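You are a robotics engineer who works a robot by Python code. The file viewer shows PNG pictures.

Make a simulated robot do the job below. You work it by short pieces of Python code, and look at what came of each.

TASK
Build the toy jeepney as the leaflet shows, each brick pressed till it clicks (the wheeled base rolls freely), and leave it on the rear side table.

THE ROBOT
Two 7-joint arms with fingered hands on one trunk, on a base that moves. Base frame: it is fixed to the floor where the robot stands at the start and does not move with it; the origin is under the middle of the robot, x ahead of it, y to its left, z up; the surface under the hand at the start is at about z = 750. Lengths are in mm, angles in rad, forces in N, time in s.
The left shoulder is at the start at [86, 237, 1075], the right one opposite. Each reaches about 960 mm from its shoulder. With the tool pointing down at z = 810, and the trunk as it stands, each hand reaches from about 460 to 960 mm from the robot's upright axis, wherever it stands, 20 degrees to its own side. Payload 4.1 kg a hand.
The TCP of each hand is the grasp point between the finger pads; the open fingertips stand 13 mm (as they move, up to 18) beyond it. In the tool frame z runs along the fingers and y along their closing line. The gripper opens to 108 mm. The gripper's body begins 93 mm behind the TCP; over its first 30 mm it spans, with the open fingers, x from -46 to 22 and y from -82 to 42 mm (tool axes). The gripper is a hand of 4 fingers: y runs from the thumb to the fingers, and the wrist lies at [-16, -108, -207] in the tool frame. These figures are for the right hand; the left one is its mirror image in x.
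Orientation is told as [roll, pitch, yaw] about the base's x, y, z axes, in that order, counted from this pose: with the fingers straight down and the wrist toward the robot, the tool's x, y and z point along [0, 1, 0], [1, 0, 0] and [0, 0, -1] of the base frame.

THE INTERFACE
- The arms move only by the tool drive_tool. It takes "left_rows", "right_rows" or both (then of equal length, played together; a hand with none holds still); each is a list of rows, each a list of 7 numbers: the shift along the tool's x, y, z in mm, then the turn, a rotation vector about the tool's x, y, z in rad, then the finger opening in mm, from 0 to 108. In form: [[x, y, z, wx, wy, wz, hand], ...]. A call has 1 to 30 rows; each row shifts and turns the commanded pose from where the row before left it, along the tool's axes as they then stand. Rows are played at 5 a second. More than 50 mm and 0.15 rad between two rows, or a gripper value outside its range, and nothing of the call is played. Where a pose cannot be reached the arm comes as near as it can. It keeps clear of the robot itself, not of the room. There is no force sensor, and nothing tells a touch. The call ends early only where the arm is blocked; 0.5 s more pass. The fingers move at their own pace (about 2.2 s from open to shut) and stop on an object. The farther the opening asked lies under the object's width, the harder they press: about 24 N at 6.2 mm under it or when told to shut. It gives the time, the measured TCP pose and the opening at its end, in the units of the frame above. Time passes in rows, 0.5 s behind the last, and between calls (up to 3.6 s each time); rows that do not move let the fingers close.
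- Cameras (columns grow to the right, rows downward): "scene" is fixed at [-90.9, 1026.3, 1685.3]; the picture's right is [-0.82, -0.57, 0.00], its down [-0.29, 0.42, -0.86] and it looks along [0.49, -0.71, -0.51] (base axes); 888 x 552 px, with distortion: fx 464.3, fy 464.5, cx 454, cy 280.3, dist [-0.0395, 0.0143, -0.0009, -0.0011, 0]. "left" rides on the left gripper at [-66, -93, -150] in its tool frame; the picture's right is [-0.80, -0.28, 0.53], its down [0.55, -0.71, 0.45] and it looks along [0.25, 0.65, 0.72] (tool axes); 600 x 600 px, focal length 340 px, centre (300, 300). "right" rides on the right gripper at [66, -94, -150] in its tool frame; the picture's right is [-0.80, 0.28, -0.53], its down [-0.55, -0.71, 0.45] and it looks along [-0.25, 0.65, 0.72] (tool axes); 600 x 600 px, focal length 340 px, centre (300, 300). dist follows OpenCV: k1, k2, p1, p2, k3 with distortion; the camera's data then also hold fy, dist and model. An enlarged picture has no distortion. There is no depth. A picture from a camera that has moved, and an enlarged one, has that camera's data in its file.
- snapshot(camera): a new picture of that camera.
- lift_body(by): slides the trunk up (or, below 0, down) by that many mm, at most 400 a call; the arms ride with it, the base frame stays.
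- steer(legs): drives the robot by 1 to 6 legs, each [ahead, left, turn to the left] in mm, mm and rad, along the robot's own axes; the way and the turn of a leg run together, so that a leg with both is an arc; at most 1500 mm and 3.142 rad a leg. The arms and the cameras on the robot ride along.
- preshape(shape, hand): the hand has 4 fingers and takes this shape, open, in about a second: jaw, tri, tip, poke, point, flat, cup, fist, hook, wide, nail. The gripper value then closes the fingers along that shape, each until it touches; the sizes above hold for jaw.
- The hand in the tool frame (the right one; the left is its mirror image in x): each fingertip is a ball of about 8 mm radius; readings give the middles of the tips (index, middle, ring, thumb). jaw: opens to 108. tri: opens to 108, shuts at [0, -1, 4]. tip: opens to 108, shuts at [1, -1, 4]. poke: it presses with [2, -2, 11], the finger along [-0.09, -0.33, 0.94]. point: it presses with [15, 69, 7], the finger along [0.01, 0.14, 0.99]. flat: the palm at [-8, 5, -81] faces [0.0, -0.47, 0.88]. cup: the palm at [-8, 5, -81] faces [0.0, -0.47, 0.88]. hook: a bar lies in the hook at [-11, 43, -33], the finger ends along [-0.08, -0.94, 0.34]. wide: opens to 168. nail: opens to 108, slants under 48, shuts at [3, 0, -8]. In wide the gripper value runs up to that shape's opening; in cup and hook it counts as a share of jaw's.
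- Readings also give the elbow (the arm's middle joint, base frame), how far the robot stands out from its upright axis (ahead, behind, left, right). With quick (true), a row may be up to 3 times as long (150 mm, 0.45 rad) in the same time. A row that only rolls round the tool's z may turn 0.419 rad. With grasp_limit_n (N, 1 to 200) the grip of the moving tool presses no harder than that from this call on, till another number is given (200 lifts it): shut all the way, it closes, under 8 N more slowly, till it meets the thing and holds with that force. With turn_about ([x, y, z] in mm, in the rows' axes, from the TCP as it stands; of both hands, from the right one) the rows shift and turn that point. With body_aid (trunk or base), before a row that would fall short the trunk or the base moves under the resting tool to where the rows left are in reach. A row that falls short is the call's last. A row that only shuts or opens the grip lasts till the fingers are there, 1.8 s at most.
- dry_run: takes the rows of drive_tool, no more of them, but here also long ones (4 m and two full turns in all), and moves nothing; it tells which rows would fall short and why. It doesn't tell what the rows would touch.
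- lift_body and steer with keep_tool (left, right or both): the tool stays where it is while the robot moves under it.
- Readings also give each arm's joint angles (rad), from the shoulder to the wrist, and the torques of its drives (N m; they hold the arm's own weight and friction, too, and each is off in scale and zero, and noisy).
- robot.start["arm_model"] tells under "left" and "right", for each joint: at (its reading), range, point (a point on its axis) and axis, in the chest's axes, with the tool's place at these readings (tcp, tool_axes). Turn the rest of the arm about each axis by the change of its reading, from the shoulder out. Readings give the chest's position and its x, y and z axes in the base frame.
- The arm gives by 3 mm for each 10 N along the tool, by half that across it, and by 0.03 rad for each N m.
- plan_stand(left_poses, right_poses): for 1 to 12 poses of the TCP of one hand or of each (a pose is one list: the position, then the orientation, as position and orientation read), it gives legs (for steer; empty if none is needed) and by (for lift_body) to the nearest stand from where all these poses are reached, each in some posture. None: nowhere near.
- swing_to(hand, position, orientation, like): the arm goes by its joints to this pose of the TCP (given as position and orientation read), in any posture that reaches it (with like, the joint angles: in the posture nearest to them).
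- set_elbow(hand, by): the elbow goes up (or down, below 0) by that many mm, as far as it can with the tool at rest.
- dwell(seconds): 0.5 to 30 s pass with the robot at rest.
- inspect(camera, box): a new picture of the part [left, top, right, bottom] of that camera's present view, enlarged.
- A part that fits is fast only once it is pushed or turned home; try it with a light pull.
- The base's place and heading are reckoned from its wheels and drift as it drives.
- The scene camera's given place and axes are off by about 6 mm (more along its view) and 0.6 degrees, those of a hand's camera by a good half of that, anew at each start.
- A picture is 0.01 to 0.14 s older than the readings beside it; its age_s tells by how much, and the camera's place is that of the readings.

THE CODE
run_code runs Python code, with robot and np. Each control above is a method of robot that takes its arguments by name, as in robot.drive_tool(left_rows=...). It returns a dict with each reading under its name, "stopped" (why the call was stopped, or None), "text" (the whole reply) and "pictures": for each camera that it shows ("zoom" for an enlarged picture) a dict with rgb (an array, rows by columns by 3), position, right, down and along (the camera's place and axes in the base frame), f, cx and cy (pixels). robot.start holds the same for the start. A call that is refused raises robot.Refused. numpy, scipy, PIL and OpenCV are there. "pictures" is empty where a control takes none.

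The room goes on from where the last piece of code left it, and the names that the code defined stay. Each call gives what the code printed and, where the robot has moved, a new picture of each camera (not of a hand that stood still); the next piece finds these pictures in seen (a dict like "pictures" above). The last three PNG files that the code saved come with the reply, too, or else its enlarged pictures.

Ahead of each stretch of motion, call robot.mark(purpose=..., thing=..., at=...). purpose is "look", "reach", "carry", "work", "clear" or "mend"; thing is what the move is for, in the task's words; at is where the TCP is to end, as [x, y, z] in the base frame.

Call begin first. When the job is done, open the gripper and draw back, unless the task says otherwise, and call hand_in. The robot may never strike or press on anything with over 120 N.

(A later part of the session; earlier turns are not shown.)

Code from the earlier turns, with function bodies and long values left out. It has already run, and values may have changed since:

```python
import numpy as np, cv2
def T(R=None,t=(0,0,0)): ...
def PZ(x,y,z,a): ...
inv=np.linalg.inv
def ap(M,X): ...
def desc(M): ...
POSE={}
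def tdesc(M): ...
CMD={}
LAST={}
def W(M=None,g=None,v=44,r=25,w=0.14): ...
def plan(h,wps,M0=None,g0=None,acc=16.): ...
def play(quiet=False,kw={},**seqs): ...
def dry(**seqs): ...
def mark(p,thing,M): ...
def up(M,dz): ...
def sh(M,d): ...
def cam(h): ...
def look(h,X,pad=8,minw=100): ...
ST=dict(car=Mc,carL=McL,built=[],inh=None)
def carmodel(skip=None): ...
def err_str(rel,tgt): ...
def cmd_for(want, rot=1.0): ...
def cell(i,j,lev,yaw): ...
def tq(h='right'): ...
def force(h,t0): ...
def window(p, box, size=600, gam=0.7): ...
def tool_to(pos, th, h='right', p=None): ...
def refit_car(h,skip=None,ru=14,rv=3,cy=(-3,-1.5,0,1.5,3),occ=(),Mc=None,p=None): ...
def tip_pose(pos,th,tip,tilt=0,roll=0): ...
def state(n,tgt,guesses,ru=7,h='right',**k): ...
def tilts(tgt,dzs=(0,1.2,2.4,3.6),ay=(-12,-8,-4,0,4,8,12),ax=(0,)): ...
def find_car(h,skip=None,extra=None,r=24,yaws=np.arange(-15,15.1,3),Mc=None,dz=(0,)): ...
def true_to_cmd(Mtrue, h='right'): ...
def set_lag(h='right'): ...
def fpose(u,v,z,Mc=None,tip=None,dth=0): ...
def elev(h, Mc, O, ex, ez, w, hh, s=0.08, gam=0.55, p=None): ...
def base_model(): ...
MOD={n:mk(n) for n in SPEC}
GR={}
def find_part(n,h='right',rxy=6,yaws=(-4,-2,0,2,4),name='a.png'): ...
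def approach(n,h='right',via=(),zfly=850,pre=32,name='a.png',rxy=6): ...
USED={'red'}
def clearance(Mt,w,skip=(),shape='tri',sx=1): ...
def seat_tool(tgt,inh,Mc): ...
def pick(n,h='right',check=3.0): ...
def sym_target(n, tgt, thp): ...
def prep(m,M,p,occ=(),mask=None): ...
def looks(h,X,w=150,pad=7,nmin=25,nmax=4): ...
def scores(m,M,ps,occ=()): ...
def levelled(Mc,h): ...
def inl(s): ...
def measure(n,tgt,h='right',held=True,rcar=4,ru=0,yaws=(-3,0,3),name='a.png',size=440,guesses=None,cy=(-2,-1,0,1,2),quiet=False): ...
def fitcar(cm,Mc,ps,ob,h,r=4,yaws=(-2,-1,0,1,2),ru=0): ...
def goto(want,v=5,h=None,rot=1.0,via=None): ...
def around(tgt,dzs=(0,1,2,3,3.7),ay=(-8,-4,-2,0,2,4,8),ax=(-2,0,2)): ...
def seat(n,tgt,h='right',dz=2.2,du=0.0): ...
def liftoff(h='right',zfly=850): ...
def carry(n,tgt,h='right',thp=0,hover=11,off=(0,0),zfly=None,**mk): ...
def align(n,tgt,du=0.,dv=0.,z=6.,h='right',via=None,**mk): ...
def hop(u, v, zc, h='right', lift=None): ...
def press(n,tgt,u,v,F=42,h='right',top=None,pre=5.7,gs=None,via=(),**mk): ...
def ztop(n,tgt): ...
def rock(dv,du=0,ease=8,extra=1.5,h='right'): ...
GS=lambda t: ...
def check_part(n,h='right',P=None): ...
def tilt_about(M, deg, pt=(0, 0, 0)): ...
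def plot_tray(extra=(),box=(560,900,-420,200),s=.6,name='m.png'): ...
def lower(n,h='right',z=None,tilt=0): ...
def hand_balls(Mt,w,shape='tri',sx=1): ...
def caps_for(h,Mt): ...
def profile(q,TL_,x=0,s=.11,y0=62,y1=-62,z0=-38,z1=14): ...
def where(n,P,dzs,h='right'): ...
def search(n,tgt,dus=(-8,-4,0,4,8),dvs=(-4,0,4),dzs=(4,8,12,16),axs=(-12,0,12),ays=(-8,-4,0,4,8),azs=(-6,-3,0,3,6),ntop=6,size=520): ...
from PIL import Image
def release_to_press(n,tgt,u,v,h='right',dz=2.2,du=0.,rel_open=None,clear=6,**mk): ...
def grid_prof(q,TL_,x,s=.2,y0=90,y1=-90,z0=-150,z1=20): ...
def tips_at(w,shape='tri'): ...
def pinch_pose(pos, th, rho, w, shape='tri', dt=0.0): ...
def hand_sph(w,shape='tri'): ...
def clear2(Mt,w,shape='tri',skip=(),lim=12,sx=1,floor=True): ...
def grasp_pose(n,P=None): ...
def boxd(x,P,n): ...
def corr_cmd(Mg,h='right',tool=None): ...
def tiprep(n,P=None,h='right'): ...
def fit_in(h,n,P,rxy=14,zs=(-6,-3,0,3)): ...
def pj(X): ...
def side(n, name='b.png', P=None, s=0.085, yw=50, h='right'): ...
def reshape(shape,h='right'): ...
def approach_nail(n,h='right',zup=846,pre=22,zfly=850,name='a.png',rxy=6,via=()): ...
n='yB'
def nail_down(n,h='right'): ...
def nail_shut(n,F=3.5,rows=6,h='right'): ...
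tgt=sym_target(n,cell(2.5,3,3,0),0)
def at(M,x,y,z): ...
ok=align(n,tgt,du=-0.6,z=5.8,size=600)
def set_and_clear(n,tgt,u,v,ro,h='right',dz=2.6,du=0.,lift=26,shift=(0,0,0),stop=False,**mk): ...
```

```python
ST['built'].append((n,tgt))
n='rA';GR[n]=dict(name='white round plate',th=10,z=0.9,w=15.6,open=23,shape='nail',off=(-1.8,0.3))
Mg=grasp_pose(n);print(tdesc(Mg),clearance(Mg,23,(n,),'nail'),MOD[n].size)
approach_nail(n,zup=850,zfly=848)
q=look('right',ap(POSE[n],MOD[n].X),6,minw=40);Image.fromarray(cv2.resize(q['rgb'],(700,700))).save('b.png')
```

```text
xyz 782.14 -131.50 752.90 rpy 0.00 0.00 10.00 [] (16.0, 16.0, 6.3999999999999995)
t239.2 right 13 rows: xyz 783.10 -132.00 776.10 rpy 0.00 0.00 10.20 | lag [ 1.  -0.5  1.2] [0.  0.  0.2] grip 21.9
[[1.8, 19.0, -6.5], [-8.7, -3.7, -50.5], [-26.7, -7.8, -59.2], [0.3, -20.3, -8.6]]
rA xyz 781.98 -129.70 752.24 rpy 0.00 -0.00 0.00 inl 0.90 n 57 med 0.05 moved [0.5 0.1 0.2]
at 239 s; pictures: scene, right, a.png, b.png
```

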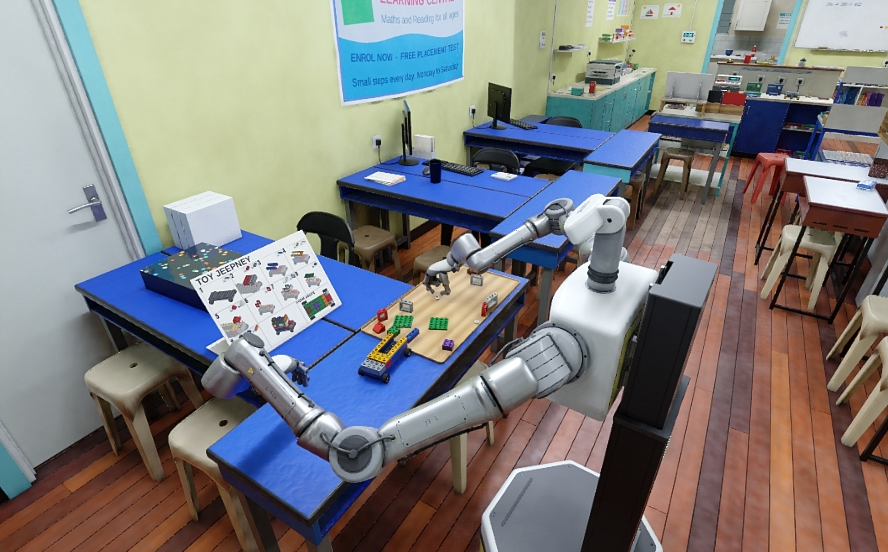

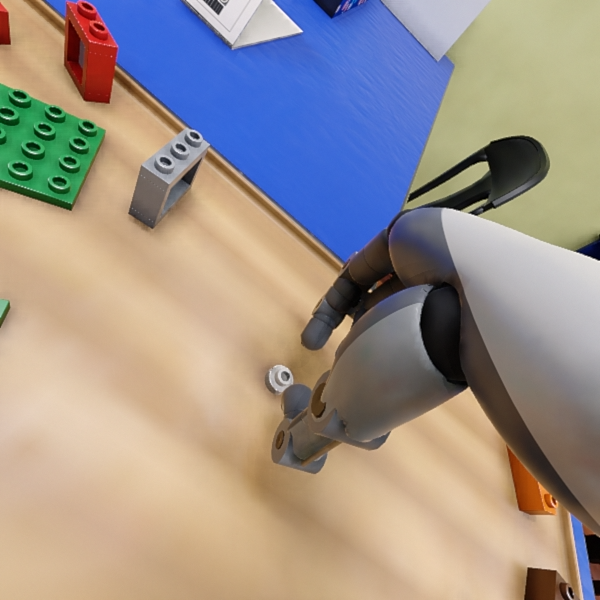

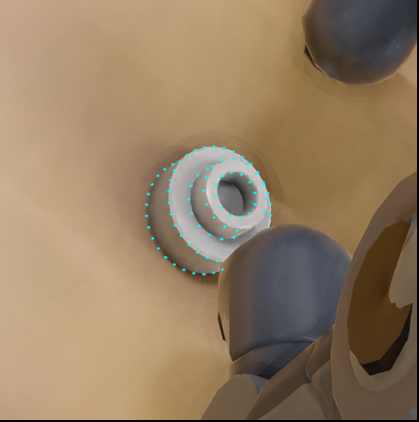

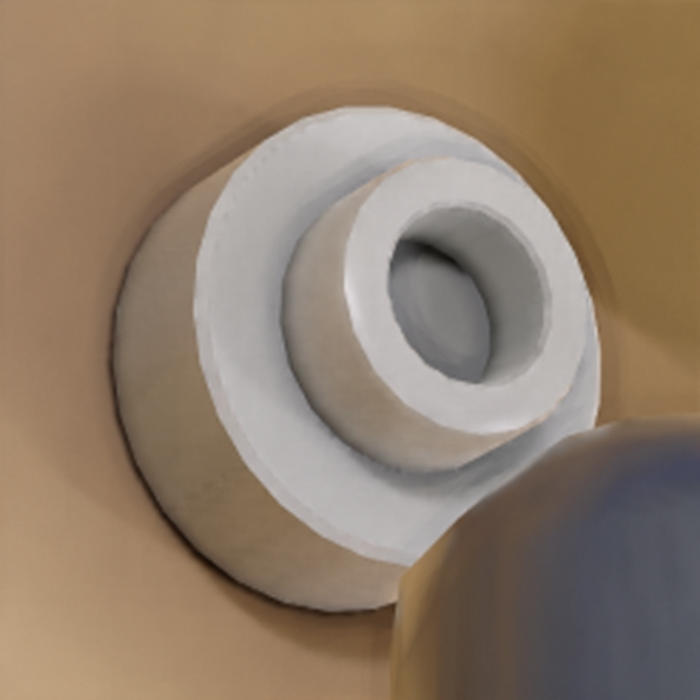

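```python
GR[n].update(off=(-2.5,0.3),z=1.2)
M=nail_down(n);ST['dL']=np.array([0,-8,-8.]);side(n,yw=40)
```

```text
t240.4 right 4 rows: xyz 782.20 -133.70 755.50 rpy 0.00 -0.06 10.20 | lag [ 1.5 -2.1  2.6] [0.01 0.04 0.41] grip 22.1
force [0.4 0.4 2. ]
in tool xyz 2.55 -1.41 2.08 rpy 179.88 -0.09 100.25 inl 0.90 n 56 med 0.06 | z 753.5 tips [[1.8, 19.0, -6.5], [-8.7, -3.7, -50.5], [-26.7, -7.8, -59.2], [0.3, -20.3, -8.6]]
   tips in part frame [[19.3, 1.0, 8.5], [-1.2, -13.4, 52.5], [-19.1, -7.5, 10.6]] tool [[1.8, 19.0, -6.5], [-8.7, -3.7, -50.5], [0.3, -20.3, -8.6]]
at 240 s; pictures: scene, right, a.png, b.png
```

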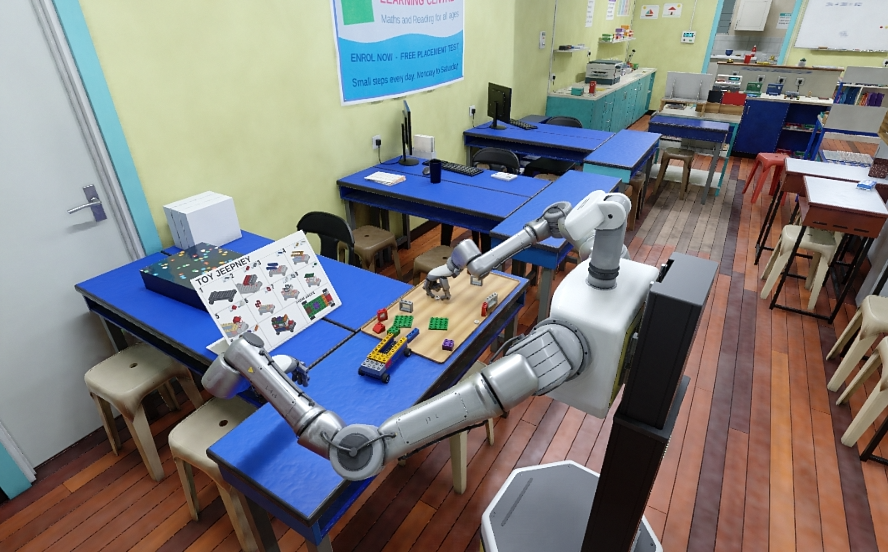

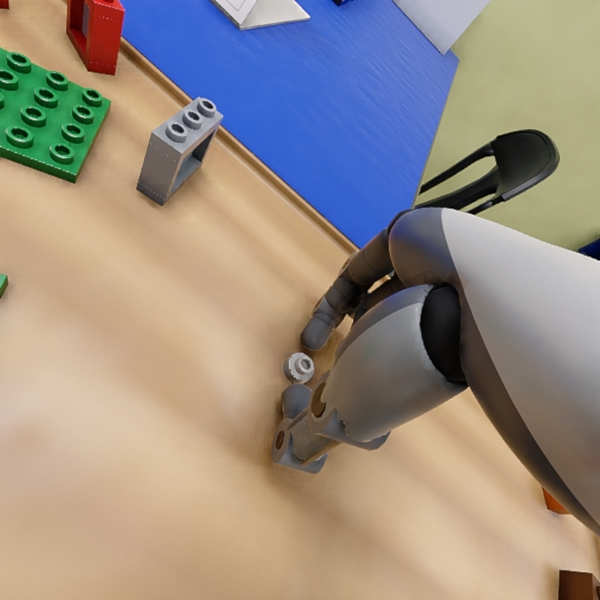

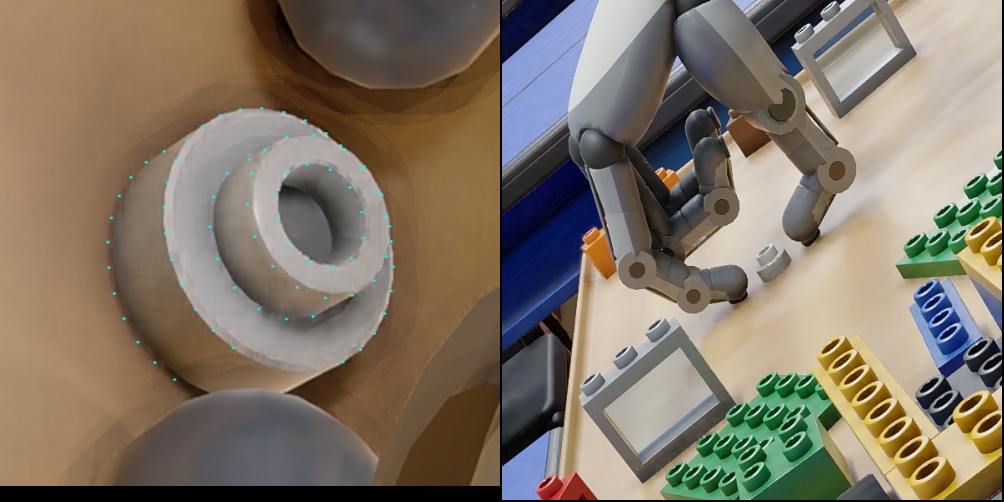

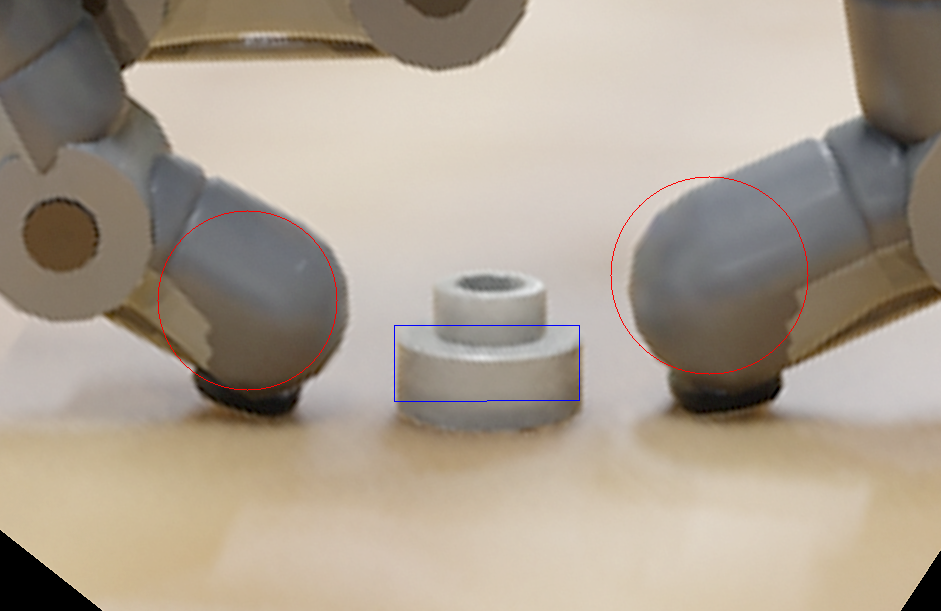

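```python
M=nail_shut(n,F=2.5,rows=7);side(n,yw=40)
```

```text
t242.3 right 7 rows: xyz 781.30 -132.80 754.40 rpy -0.11 0.00 10.31 | lag [ 0.6 -1.2  1.5] [-0.11  0.07  0.53] grip 0.1
force [1.1 2.1 1.5]
in tool xyz 2.57 -5.29 -1.50 rpy 178.11 0.22 100.28 inl 0.95 n 19 med 0.04 | z 756.2 tips [[3.3, 7.8, -8.0], [-9.1, -3.2, -56.5], [-26.8, -7.4, -65.4], [2.9, -4.8, -7.8]]
   tips in part frame [[11.6, 1.7, 6.2], [2.9, -12.3, 54.7], [-0.8, -0.9, 6.0]] tool [[3.3, 7.8, -8.0], [-9.1, -3.2, -56.5], [2.9, -4.8, -7.8]]
at 242 s; pictures: scene, right, a.png, b.png
```

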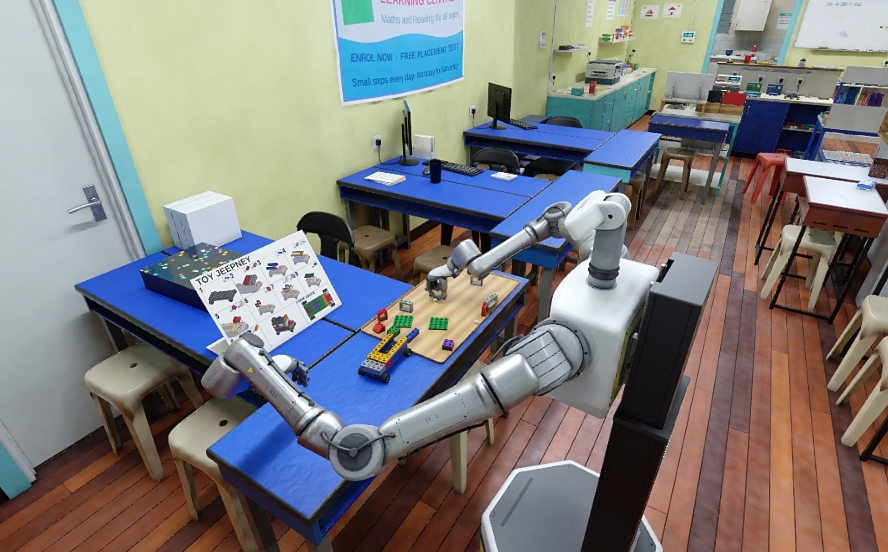

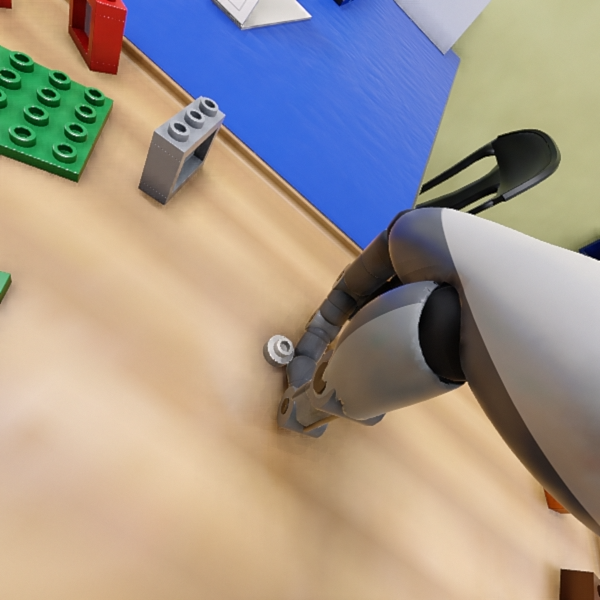

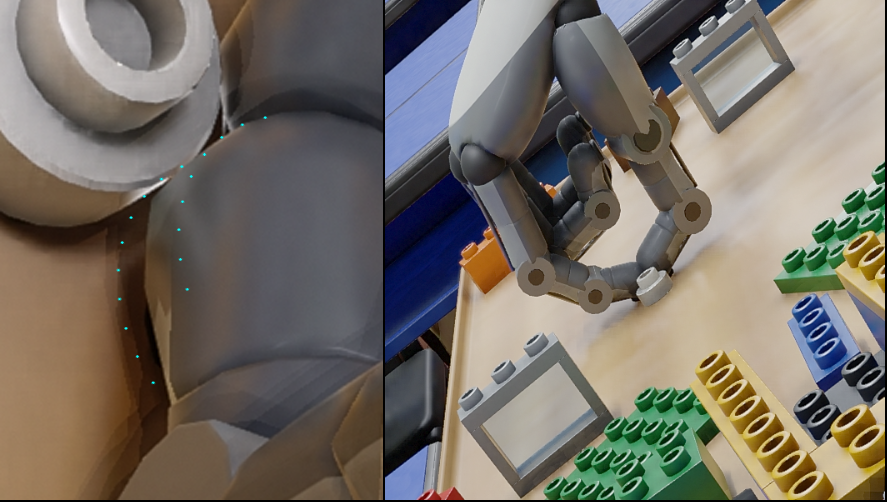

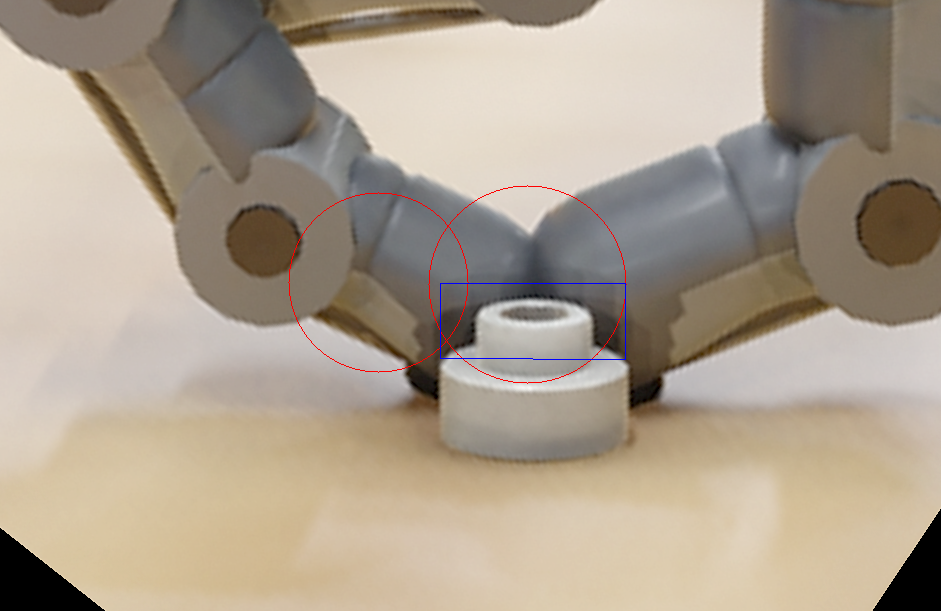

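```python
Tt=cam('right')['tool'];g0=ap(Tt,(17,1,3));POSE[n]=PZ(g0[0],g0[1],752.3,0)
find_part(n,rxy=6,name='a.png');print(desc(inv(Tt)@POSE[n]))
q=look('right',ap(Tt,np.array([[a,b,c] for a in(-14,22) for b in(-42,30) for c in(-25,3)])),1,minw=40);Image.fromarray(cv2.resize((255*(q['rgb']/255.)**.6).astype(np.uint8),(1000,1000),interpolation=cv2.INTER_CUBIC)).save('b.png');QQ=q
print(q['rgb'].shape,ap(inv(Tt),q['position']))
```

```text
rA xyz 780.76 -114.80 752.29 rpy -0.03 -0.05 0.00 inl 0.93 n 67 med 0.09 moved [ 0.3 -0.2 -0. ]
xyz 16.70 1.26 2.43 rpy 179.90 0.02 100.29
(600, 600, 3) [  67.3  -93.1 -148.1]
at 242 s; pictures: a.png, b.png
```

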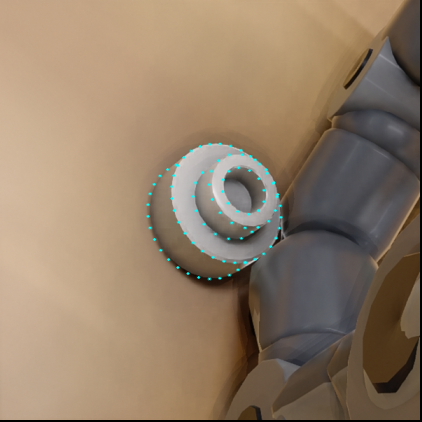

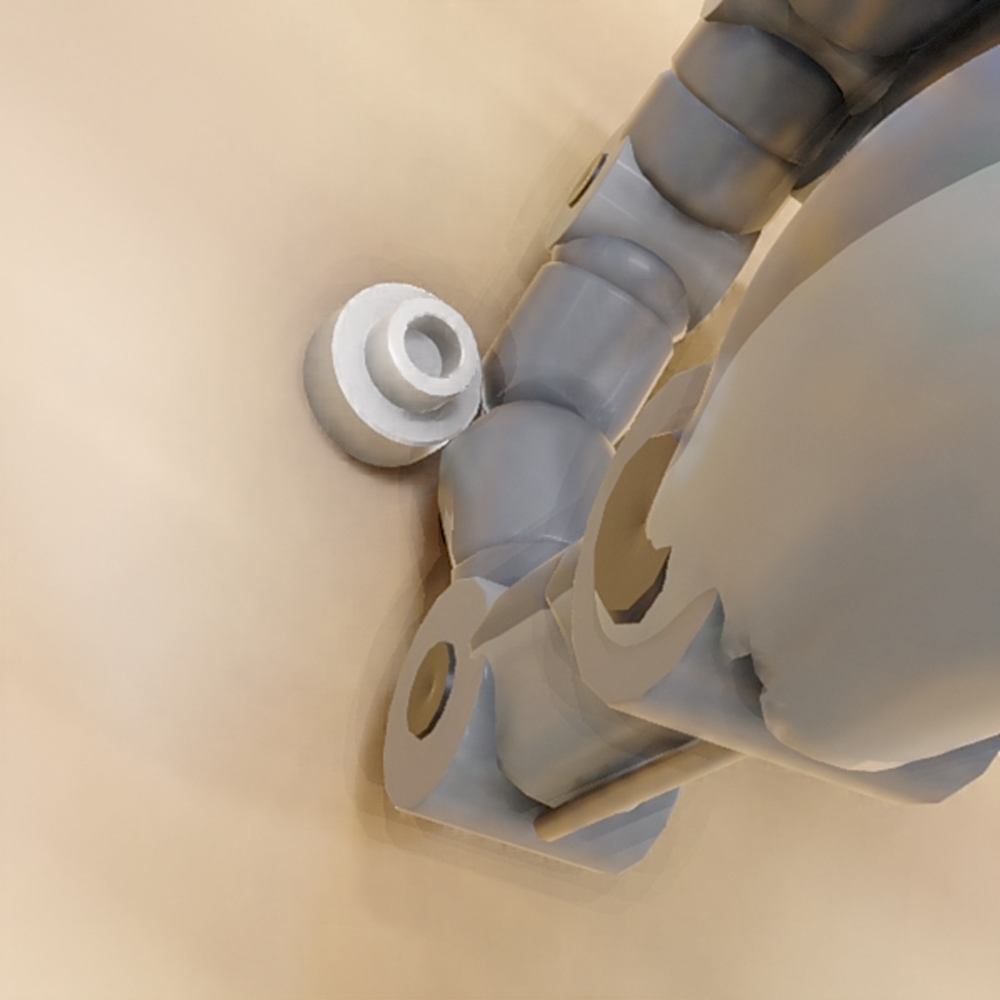

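```python
def ray(q,uv,k=1000/600):
    d=q['along']+q['right']*(uv[0]/k-q['cx'])/q['f']+q['down']*(uv[1]/k-q['cy'])/q['f'];X=inv(Tt);return ap(X,q['position']),X[:3,:3]@d
def atz(uv,z):
    o,d=ray(QQ,uv);return np.round(o+d*(z-o[2])/d[2],1)
print('thumb DIP edge',atz((400,808),-17),atz((615,872),-17))
print('thumb DIP face',[atz((432,690),z) for z in(-16,-18,-20)])
print('index DIP face',[atz((588,180),z) for z in(-13,-15,-17)])
print('thumb ball',atz((530,490),-8),'index ball',atz((560,385),-8))
print('index DIP lower edge',atz((560,243),-15),atz((690,335),-15),'PIP ring',atz((637,150),-20),atz((760,233),-20))
print(LAST['right_fingertips'])
```

```text
thumb DIP edge [  9.1 -40.2 -17. ] [ -9.7 -36.4 -17. ]
thumb DIP face [array([  9.3, -30.6, -16. ]), array([ 10.2, -31.5, -18. ]), array([ 11.1, -32.5, -20. ])]
index DIP face [array([  9.8,  23.8, -13. ]), array([ 10.7,  22. , -15. ]), array([ 11.5,  20.3, -17. ])]
thumb ball [ 3.1 -5.8 -8. ] index ball [ 3.6  5.4 -8. ]
index DIP lower edge [ 11.2  13.8 -15. ] [ -4.3  13.3 -15. ] PIP ring [  9.1  24.2 -20. ] [ -5.9  24.4 -20. ]
[[3.3, 7.8, -8.0], [-9.1, -3.2, -56.5], [-26.8, -7.4, -65.4], [2.9, -4.8, -7.8]]
at 242 s; pictures: none, as the robot has not moved
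```

```python
GR[n].update(off=(0.3,0.0),z=4.8,open=20)
Mg=grasp_pose(n);Mgc=corr_cmd(Mg);Mgc[2,3]+=1.0;mark('mend','white round plate',Mgc);M0=CMD['right']
s=[(up(M0,3),10),(up(M0,4.5),20),(up(M0,4.5),20)]+plan('right',[W(Mgc,20,v=8)],M0=up(M0,4.5),g0=20)
r=play(right=s,kw=dict(grasp_limit_n=200))
M=check_part(n);tiprep(n,M);ST['dL']=np.array([0,-8,-8.]);side(n,yw=40)
```

```text
t243.8 right 6 rows: xyz 780.30 -114.90 757.10 rpy -0.06 0.11 9.74 | lag [ 1.4 -0.3  0.8] [-0.03  0.15  0.09] grip 20.2
in tool xyz 0.02 -1.06 3.85 rpy 179.97 -0.87 99.75 inl 0.90 n 49 med 0.06 | z 754.1 tips [[2.7, 17.6, -6.8], [-9.2, -4.7, -51.0], [-27.0, -7.3, -60.0], [1.1, -17.7, -9.1]]
   tips in part frame [[17.3, 4.9, 9.8], [-2.6, -10.6, 54.0], [-17.2, -2.7, 12.1]] tool [[2.7, 17.6, -6.8], [-9.2, -4.7, -51.0], [1.1, -17.7, -9.1]]
at 244 s; pictures: scene, right, a.png, b.png
```

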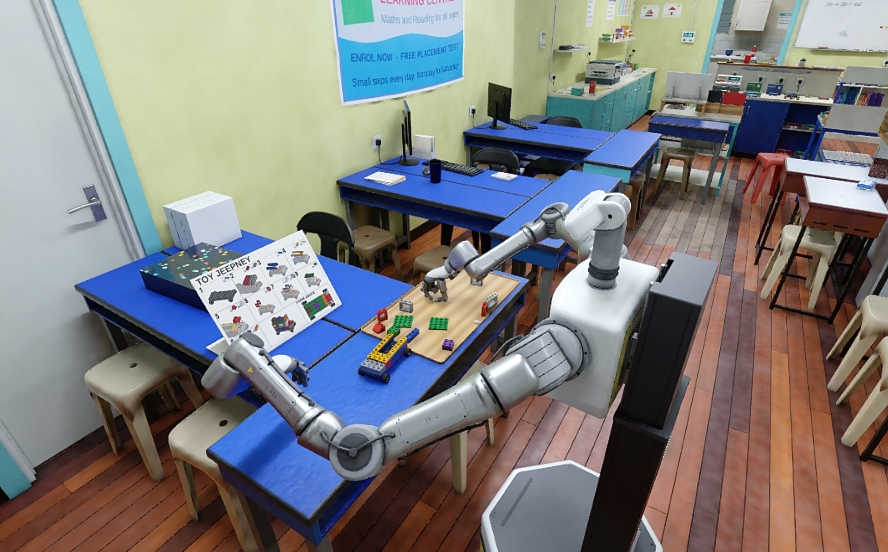

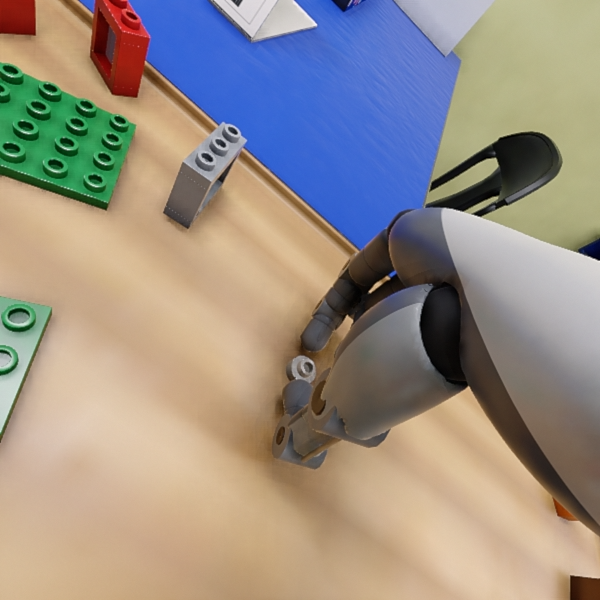

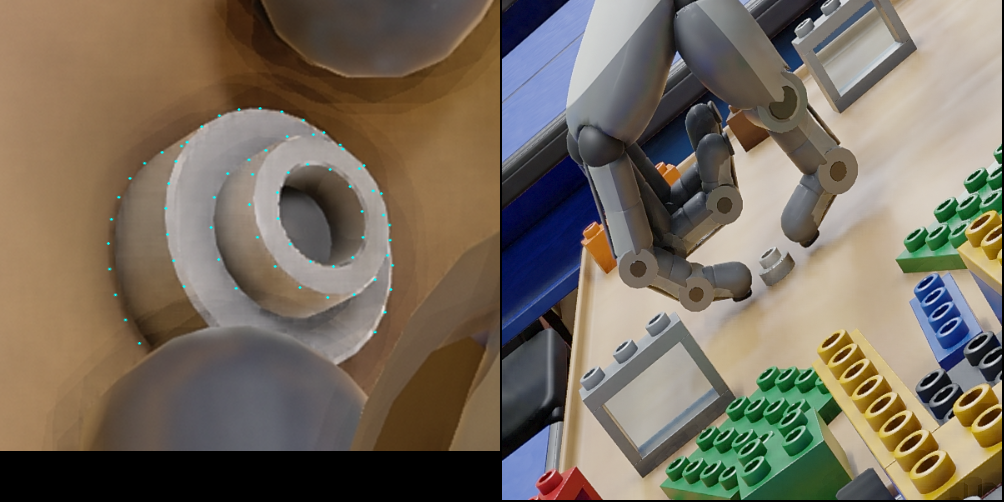

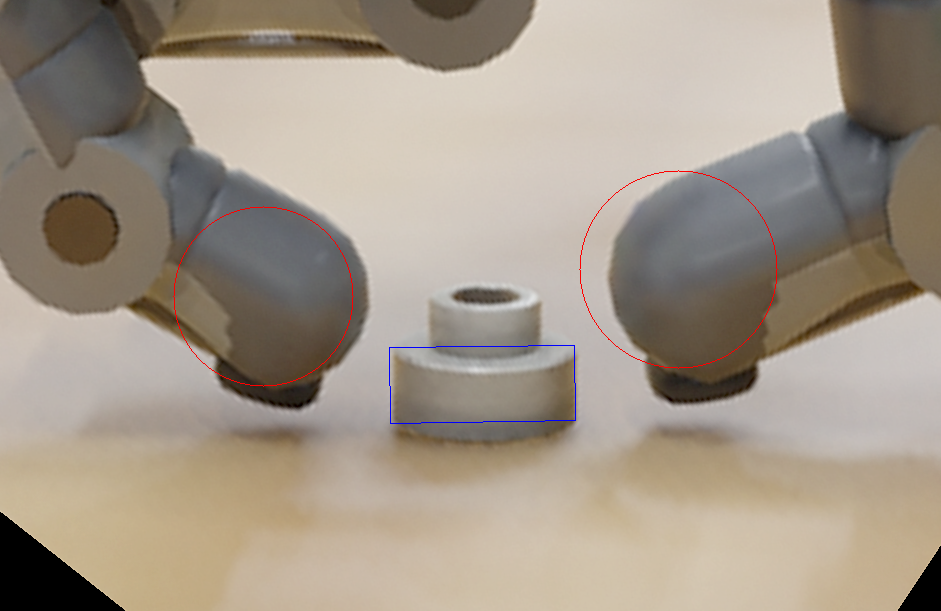

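```python
Mgc=CMD['right'];mark('reach','white round plate',Mgc)
play(right=[(Mgc,4.)]*4,kw=dict(grasp_limit_n=2.5));print(LAST['right_fingertips'])
M=check_part(n,P=ST['pM']);side(n,yw=40)
```

```text
t245.3 right 4 rows: xyz 778.40 -115.00 758.10 rpy -0.06 0.06 9.74 | lag [-0.5 -0.4  1.8] [-0.02  0.09  0.09] grip 9.0
[[3.2, 12.0, -7.9], [-8.2, -3.5, -56.5], [-27.2, -7.3, -65.1], [0.3, -13.2, -9.0]]
in tool xyz 0.66 -2.41 3.14 rpy 179.65 -0.52 99.75 inl 0.86 n 31 med 0.08 | z 753.9 tips [[3.2, 12.0, -7.9], [-8.2, -3.5, -56.5], [-27.2, -7.3, -65.1], [0.3, -13.2, -9.0]]
at 245 s; pictures: scene, right, a.png, b.png
```

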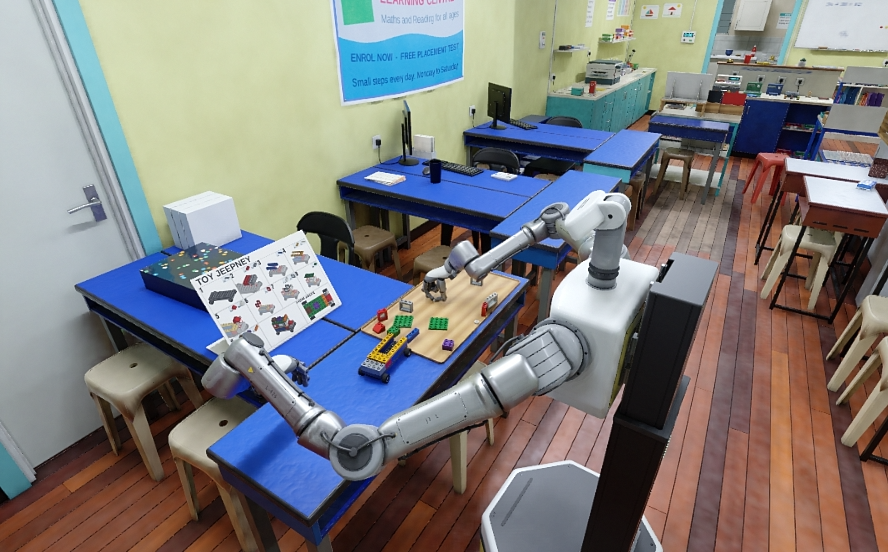

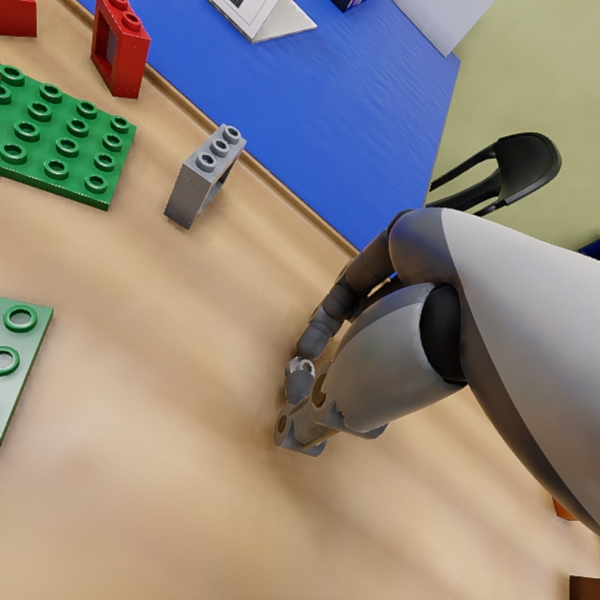

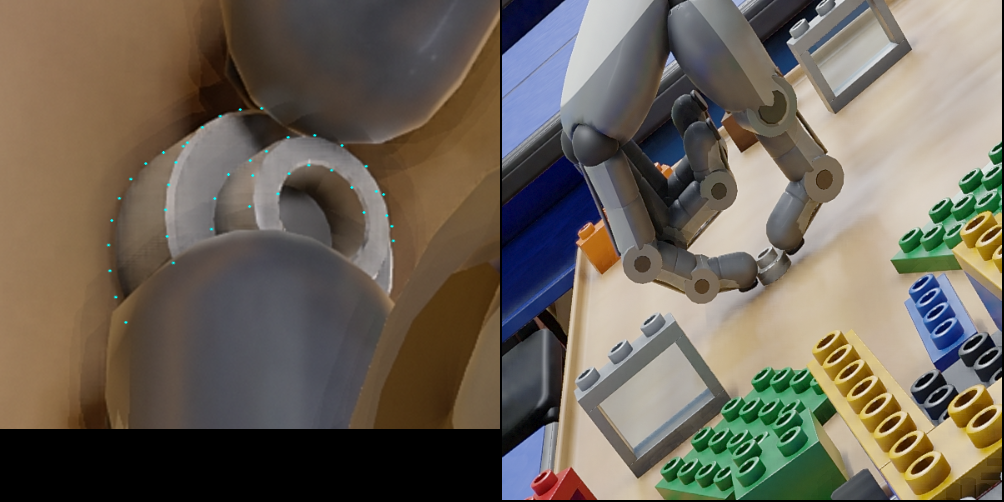

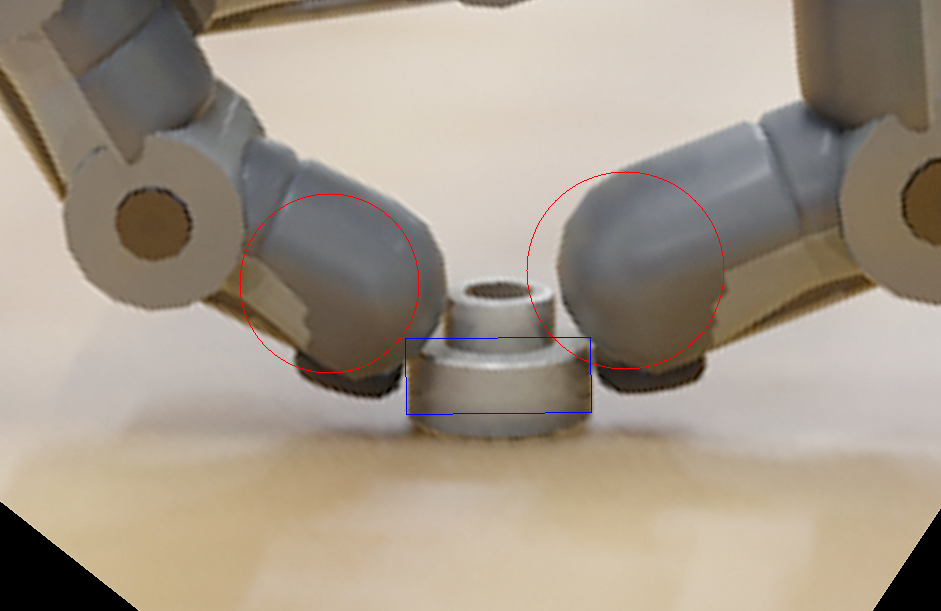

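```python
mark('carry','white round plate',up(Mgc,14));P0=ST['pM'].copy()
r=play(right=[(Mgc,4.),(up(Mgc,2),4.),(up(Mgc,8),4.),(up(Mgc,14),4.)]);print(r['right_fingertips'])
M=where(n,P0,(0,7,13));side(n,yw=40)
```

```text
t246.6 right 4 rows: xyz 778.60 -115.30 770.40 rpy -0.06 0.11 9.74 | lag [-0.3 -0.7  0.1] [-0.03  0.15  0.09] grip 8.2
[[3.6, 12.2, -6.8], [-8.2, -3.5, -56.5], [-27.2, -7.3, -65.1], [0.3, -13.2, -9.0]]
rA xyz 779.39 -113.72 764.01 rpy -7.16 2.29 0.03 inl 0.90 n 31 med 0.07 | in tool xyz -0.95 -0.09 6.64 rpy 172.94 -2.16 99.63
at 247 s; pictures: scene, right, a.png, b.png
```

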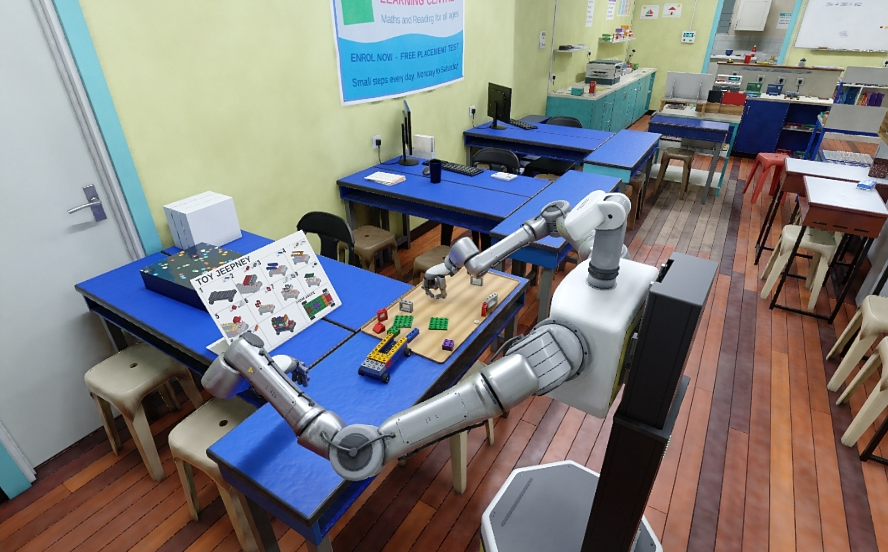

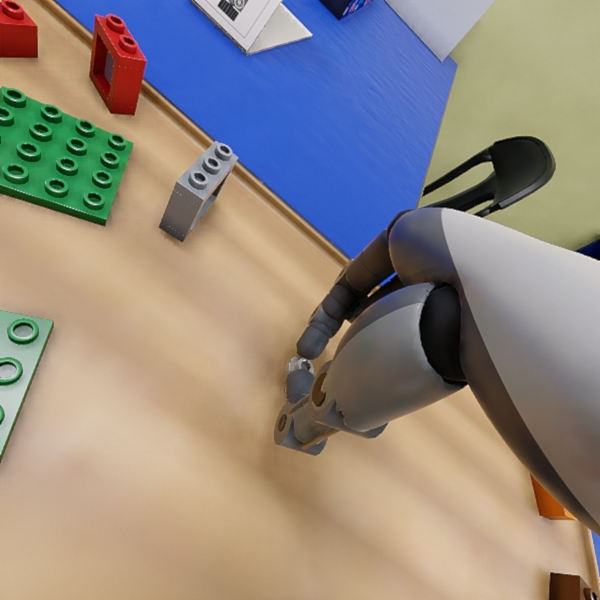

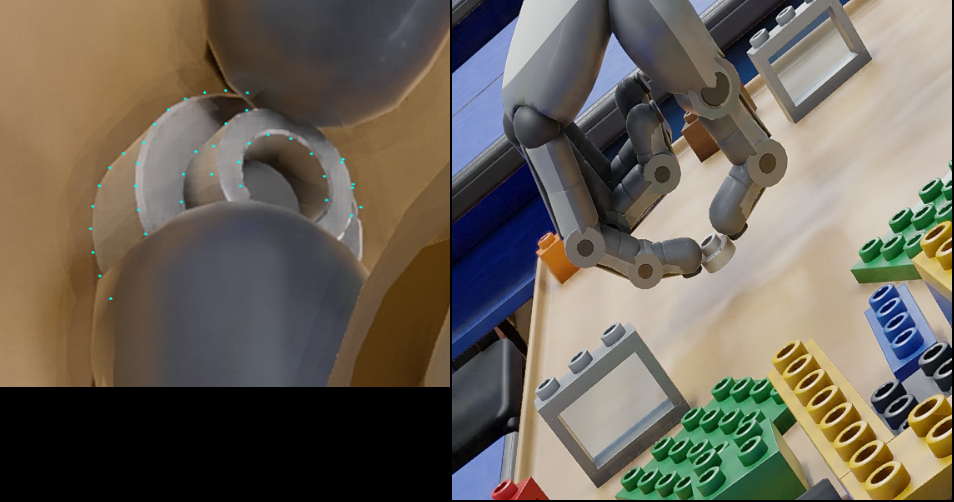

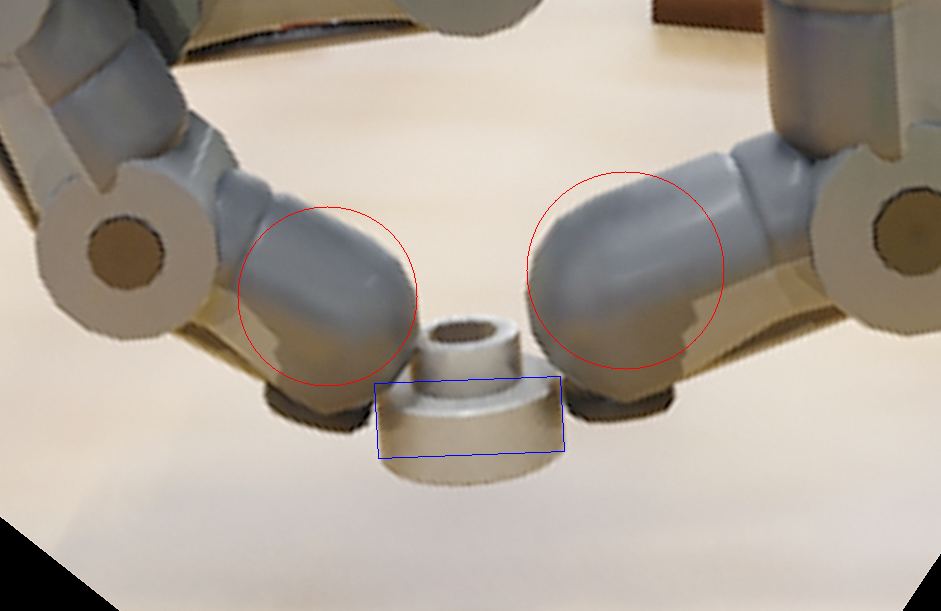

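```python
ST['inh']=inv(ST['pp']['tool'])@ST['pM'];USED.add(n)
tgt=sym_target(n,cell(9,0,3,0),0);ST['tgt']=tgt
Mh=seat_tool(sh(tgt,(0,0,9)),ST['inh'],ST['car']);print(tdesc(Mh))
M0=CMD['right'];mark('carry',GR[n]['name'],Mh)
s=plan('right',[W(at(M0,765,-95,800),r=25,v=30),W(at(Mh,730,120,828),r=40,v=49),W(up(Mh,12),r=10,v=49),W(Mh,v=12)],acc=18)
d_=dry(right=s);print(len(s),d_.split('\n')[0])
assert d_.startswith('every')
for k,(M,g) in enumerate(s):
    c=clearance(M,8,(n,),'nail')
    if c: print(k,c)
    assert all(x>4 for _,x in c)
r=play(right=s);print(r['right_fingertips'])
rel=measure(n,tgt,size=600);set_lag('right')
```

```text
xyz 702.68 329.53 816.72 rpy 6.61 -3.29 10.28
13 every row is in reach
t249.6 right 13 rows: xyz 701.40 330.30 819.40 rpy 6.65 -3.32 10.31 | lag [-1.3  0.8  2.7] [ 0.04 -0.02  0.03] grip 3.0
[[2.8, 10.5, -7.0], [-9.6, -3.6, -51.4], [-27.3, -8.5, -60.2], [1.8, -11.4, -9.2]]
 l: du -1.54 dv -1.10 dz 5.53 | rot -16.22 5.85 0.15 [0.44 n 61 ; car 0.63 n 128]
=> du -1.54 dv -1.10 dz 5.53 | rot -16.22 5.85 0.15  (sd [7.46 0.42 3.22])  car 692.6 253.9 780.4 yaw 100.4
Traceback (most recent call last):
  File "code140", line 13, in <module>
    rel=measure(n,tgt,size=600);set_lag('right')
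  File "code47", line 87, in measure
    ST.update(rel=rel,h=h,ims=[(PB[k],None,MC[k]) for k in hs],tool=PB[h]['tool'],Mc=Mc,ok=min(q0,inl(IC[h]),inl(IC[o]))>.55,err=pdiff(rel,tgt))
                                                                                               ^^
UnboundLocalError: cannot access local variable 'q0' where it is not associated with a value
at 250 s; pictures: scene, right, 950_zoom.png, 952_zoom.png, 953_zoom.png
```

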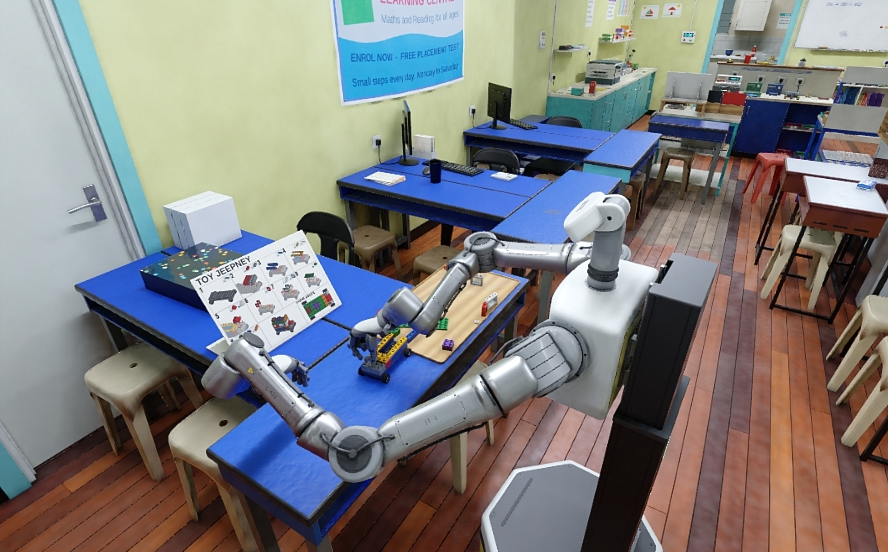

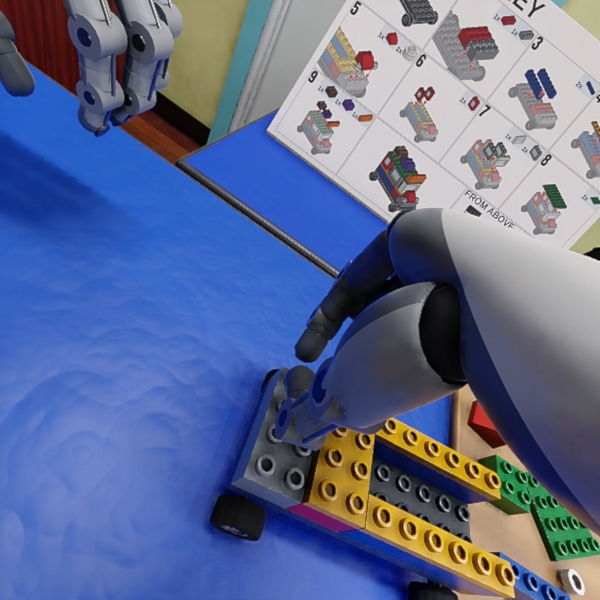

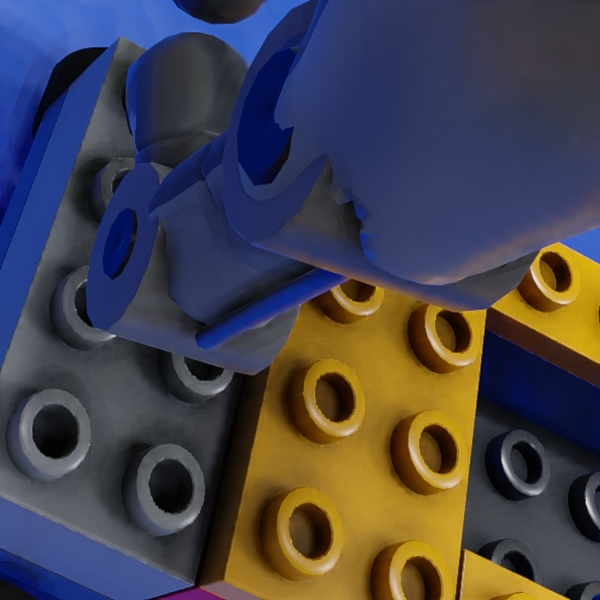

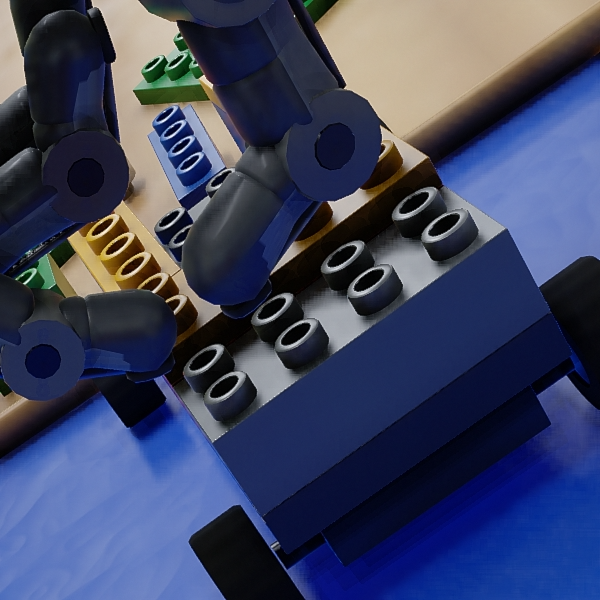

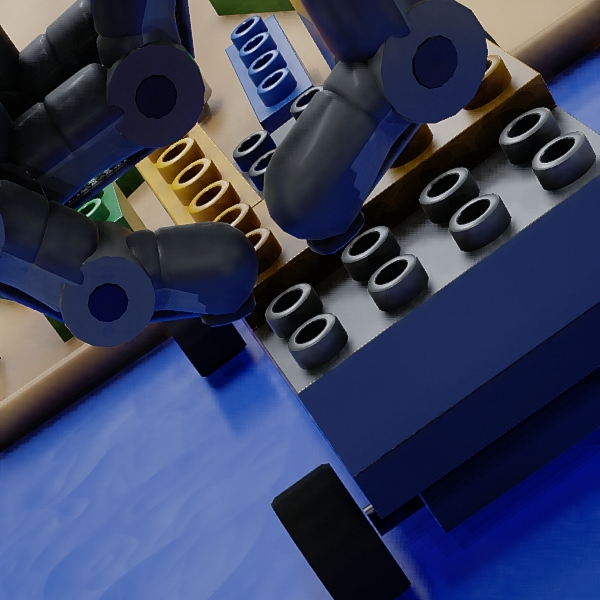

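```python
z=robot.inspect(camera='scene',box=[370,285,470,347])['pictures']['zoom']['rgb'];Image.fromarray(z).save('a.png')
q=robot.inspect(camera='right',box=[520,520,600,600])['pictures']['zoom'];Image.fromarray(q['rgb']).save('b.png')
c=cam('right');d=c['along']+c['right']*(572-300)/340+c['down']*(582-300)/340;X=c['position']+d*(757-c['position'][2])/d[2];print(X)
q=look('left',np.array([X+(a,b-8,cc-7) for a in(-30,30) for b in(-30,30) for cc in(-5,10)]),1,minw=40);Image.fromarray(q['rgb']).save('c.png')
```

```text
[739.86165889  51.98601139 757.        ]
at 250 s; pictures: a.png, b.png, c.png
```

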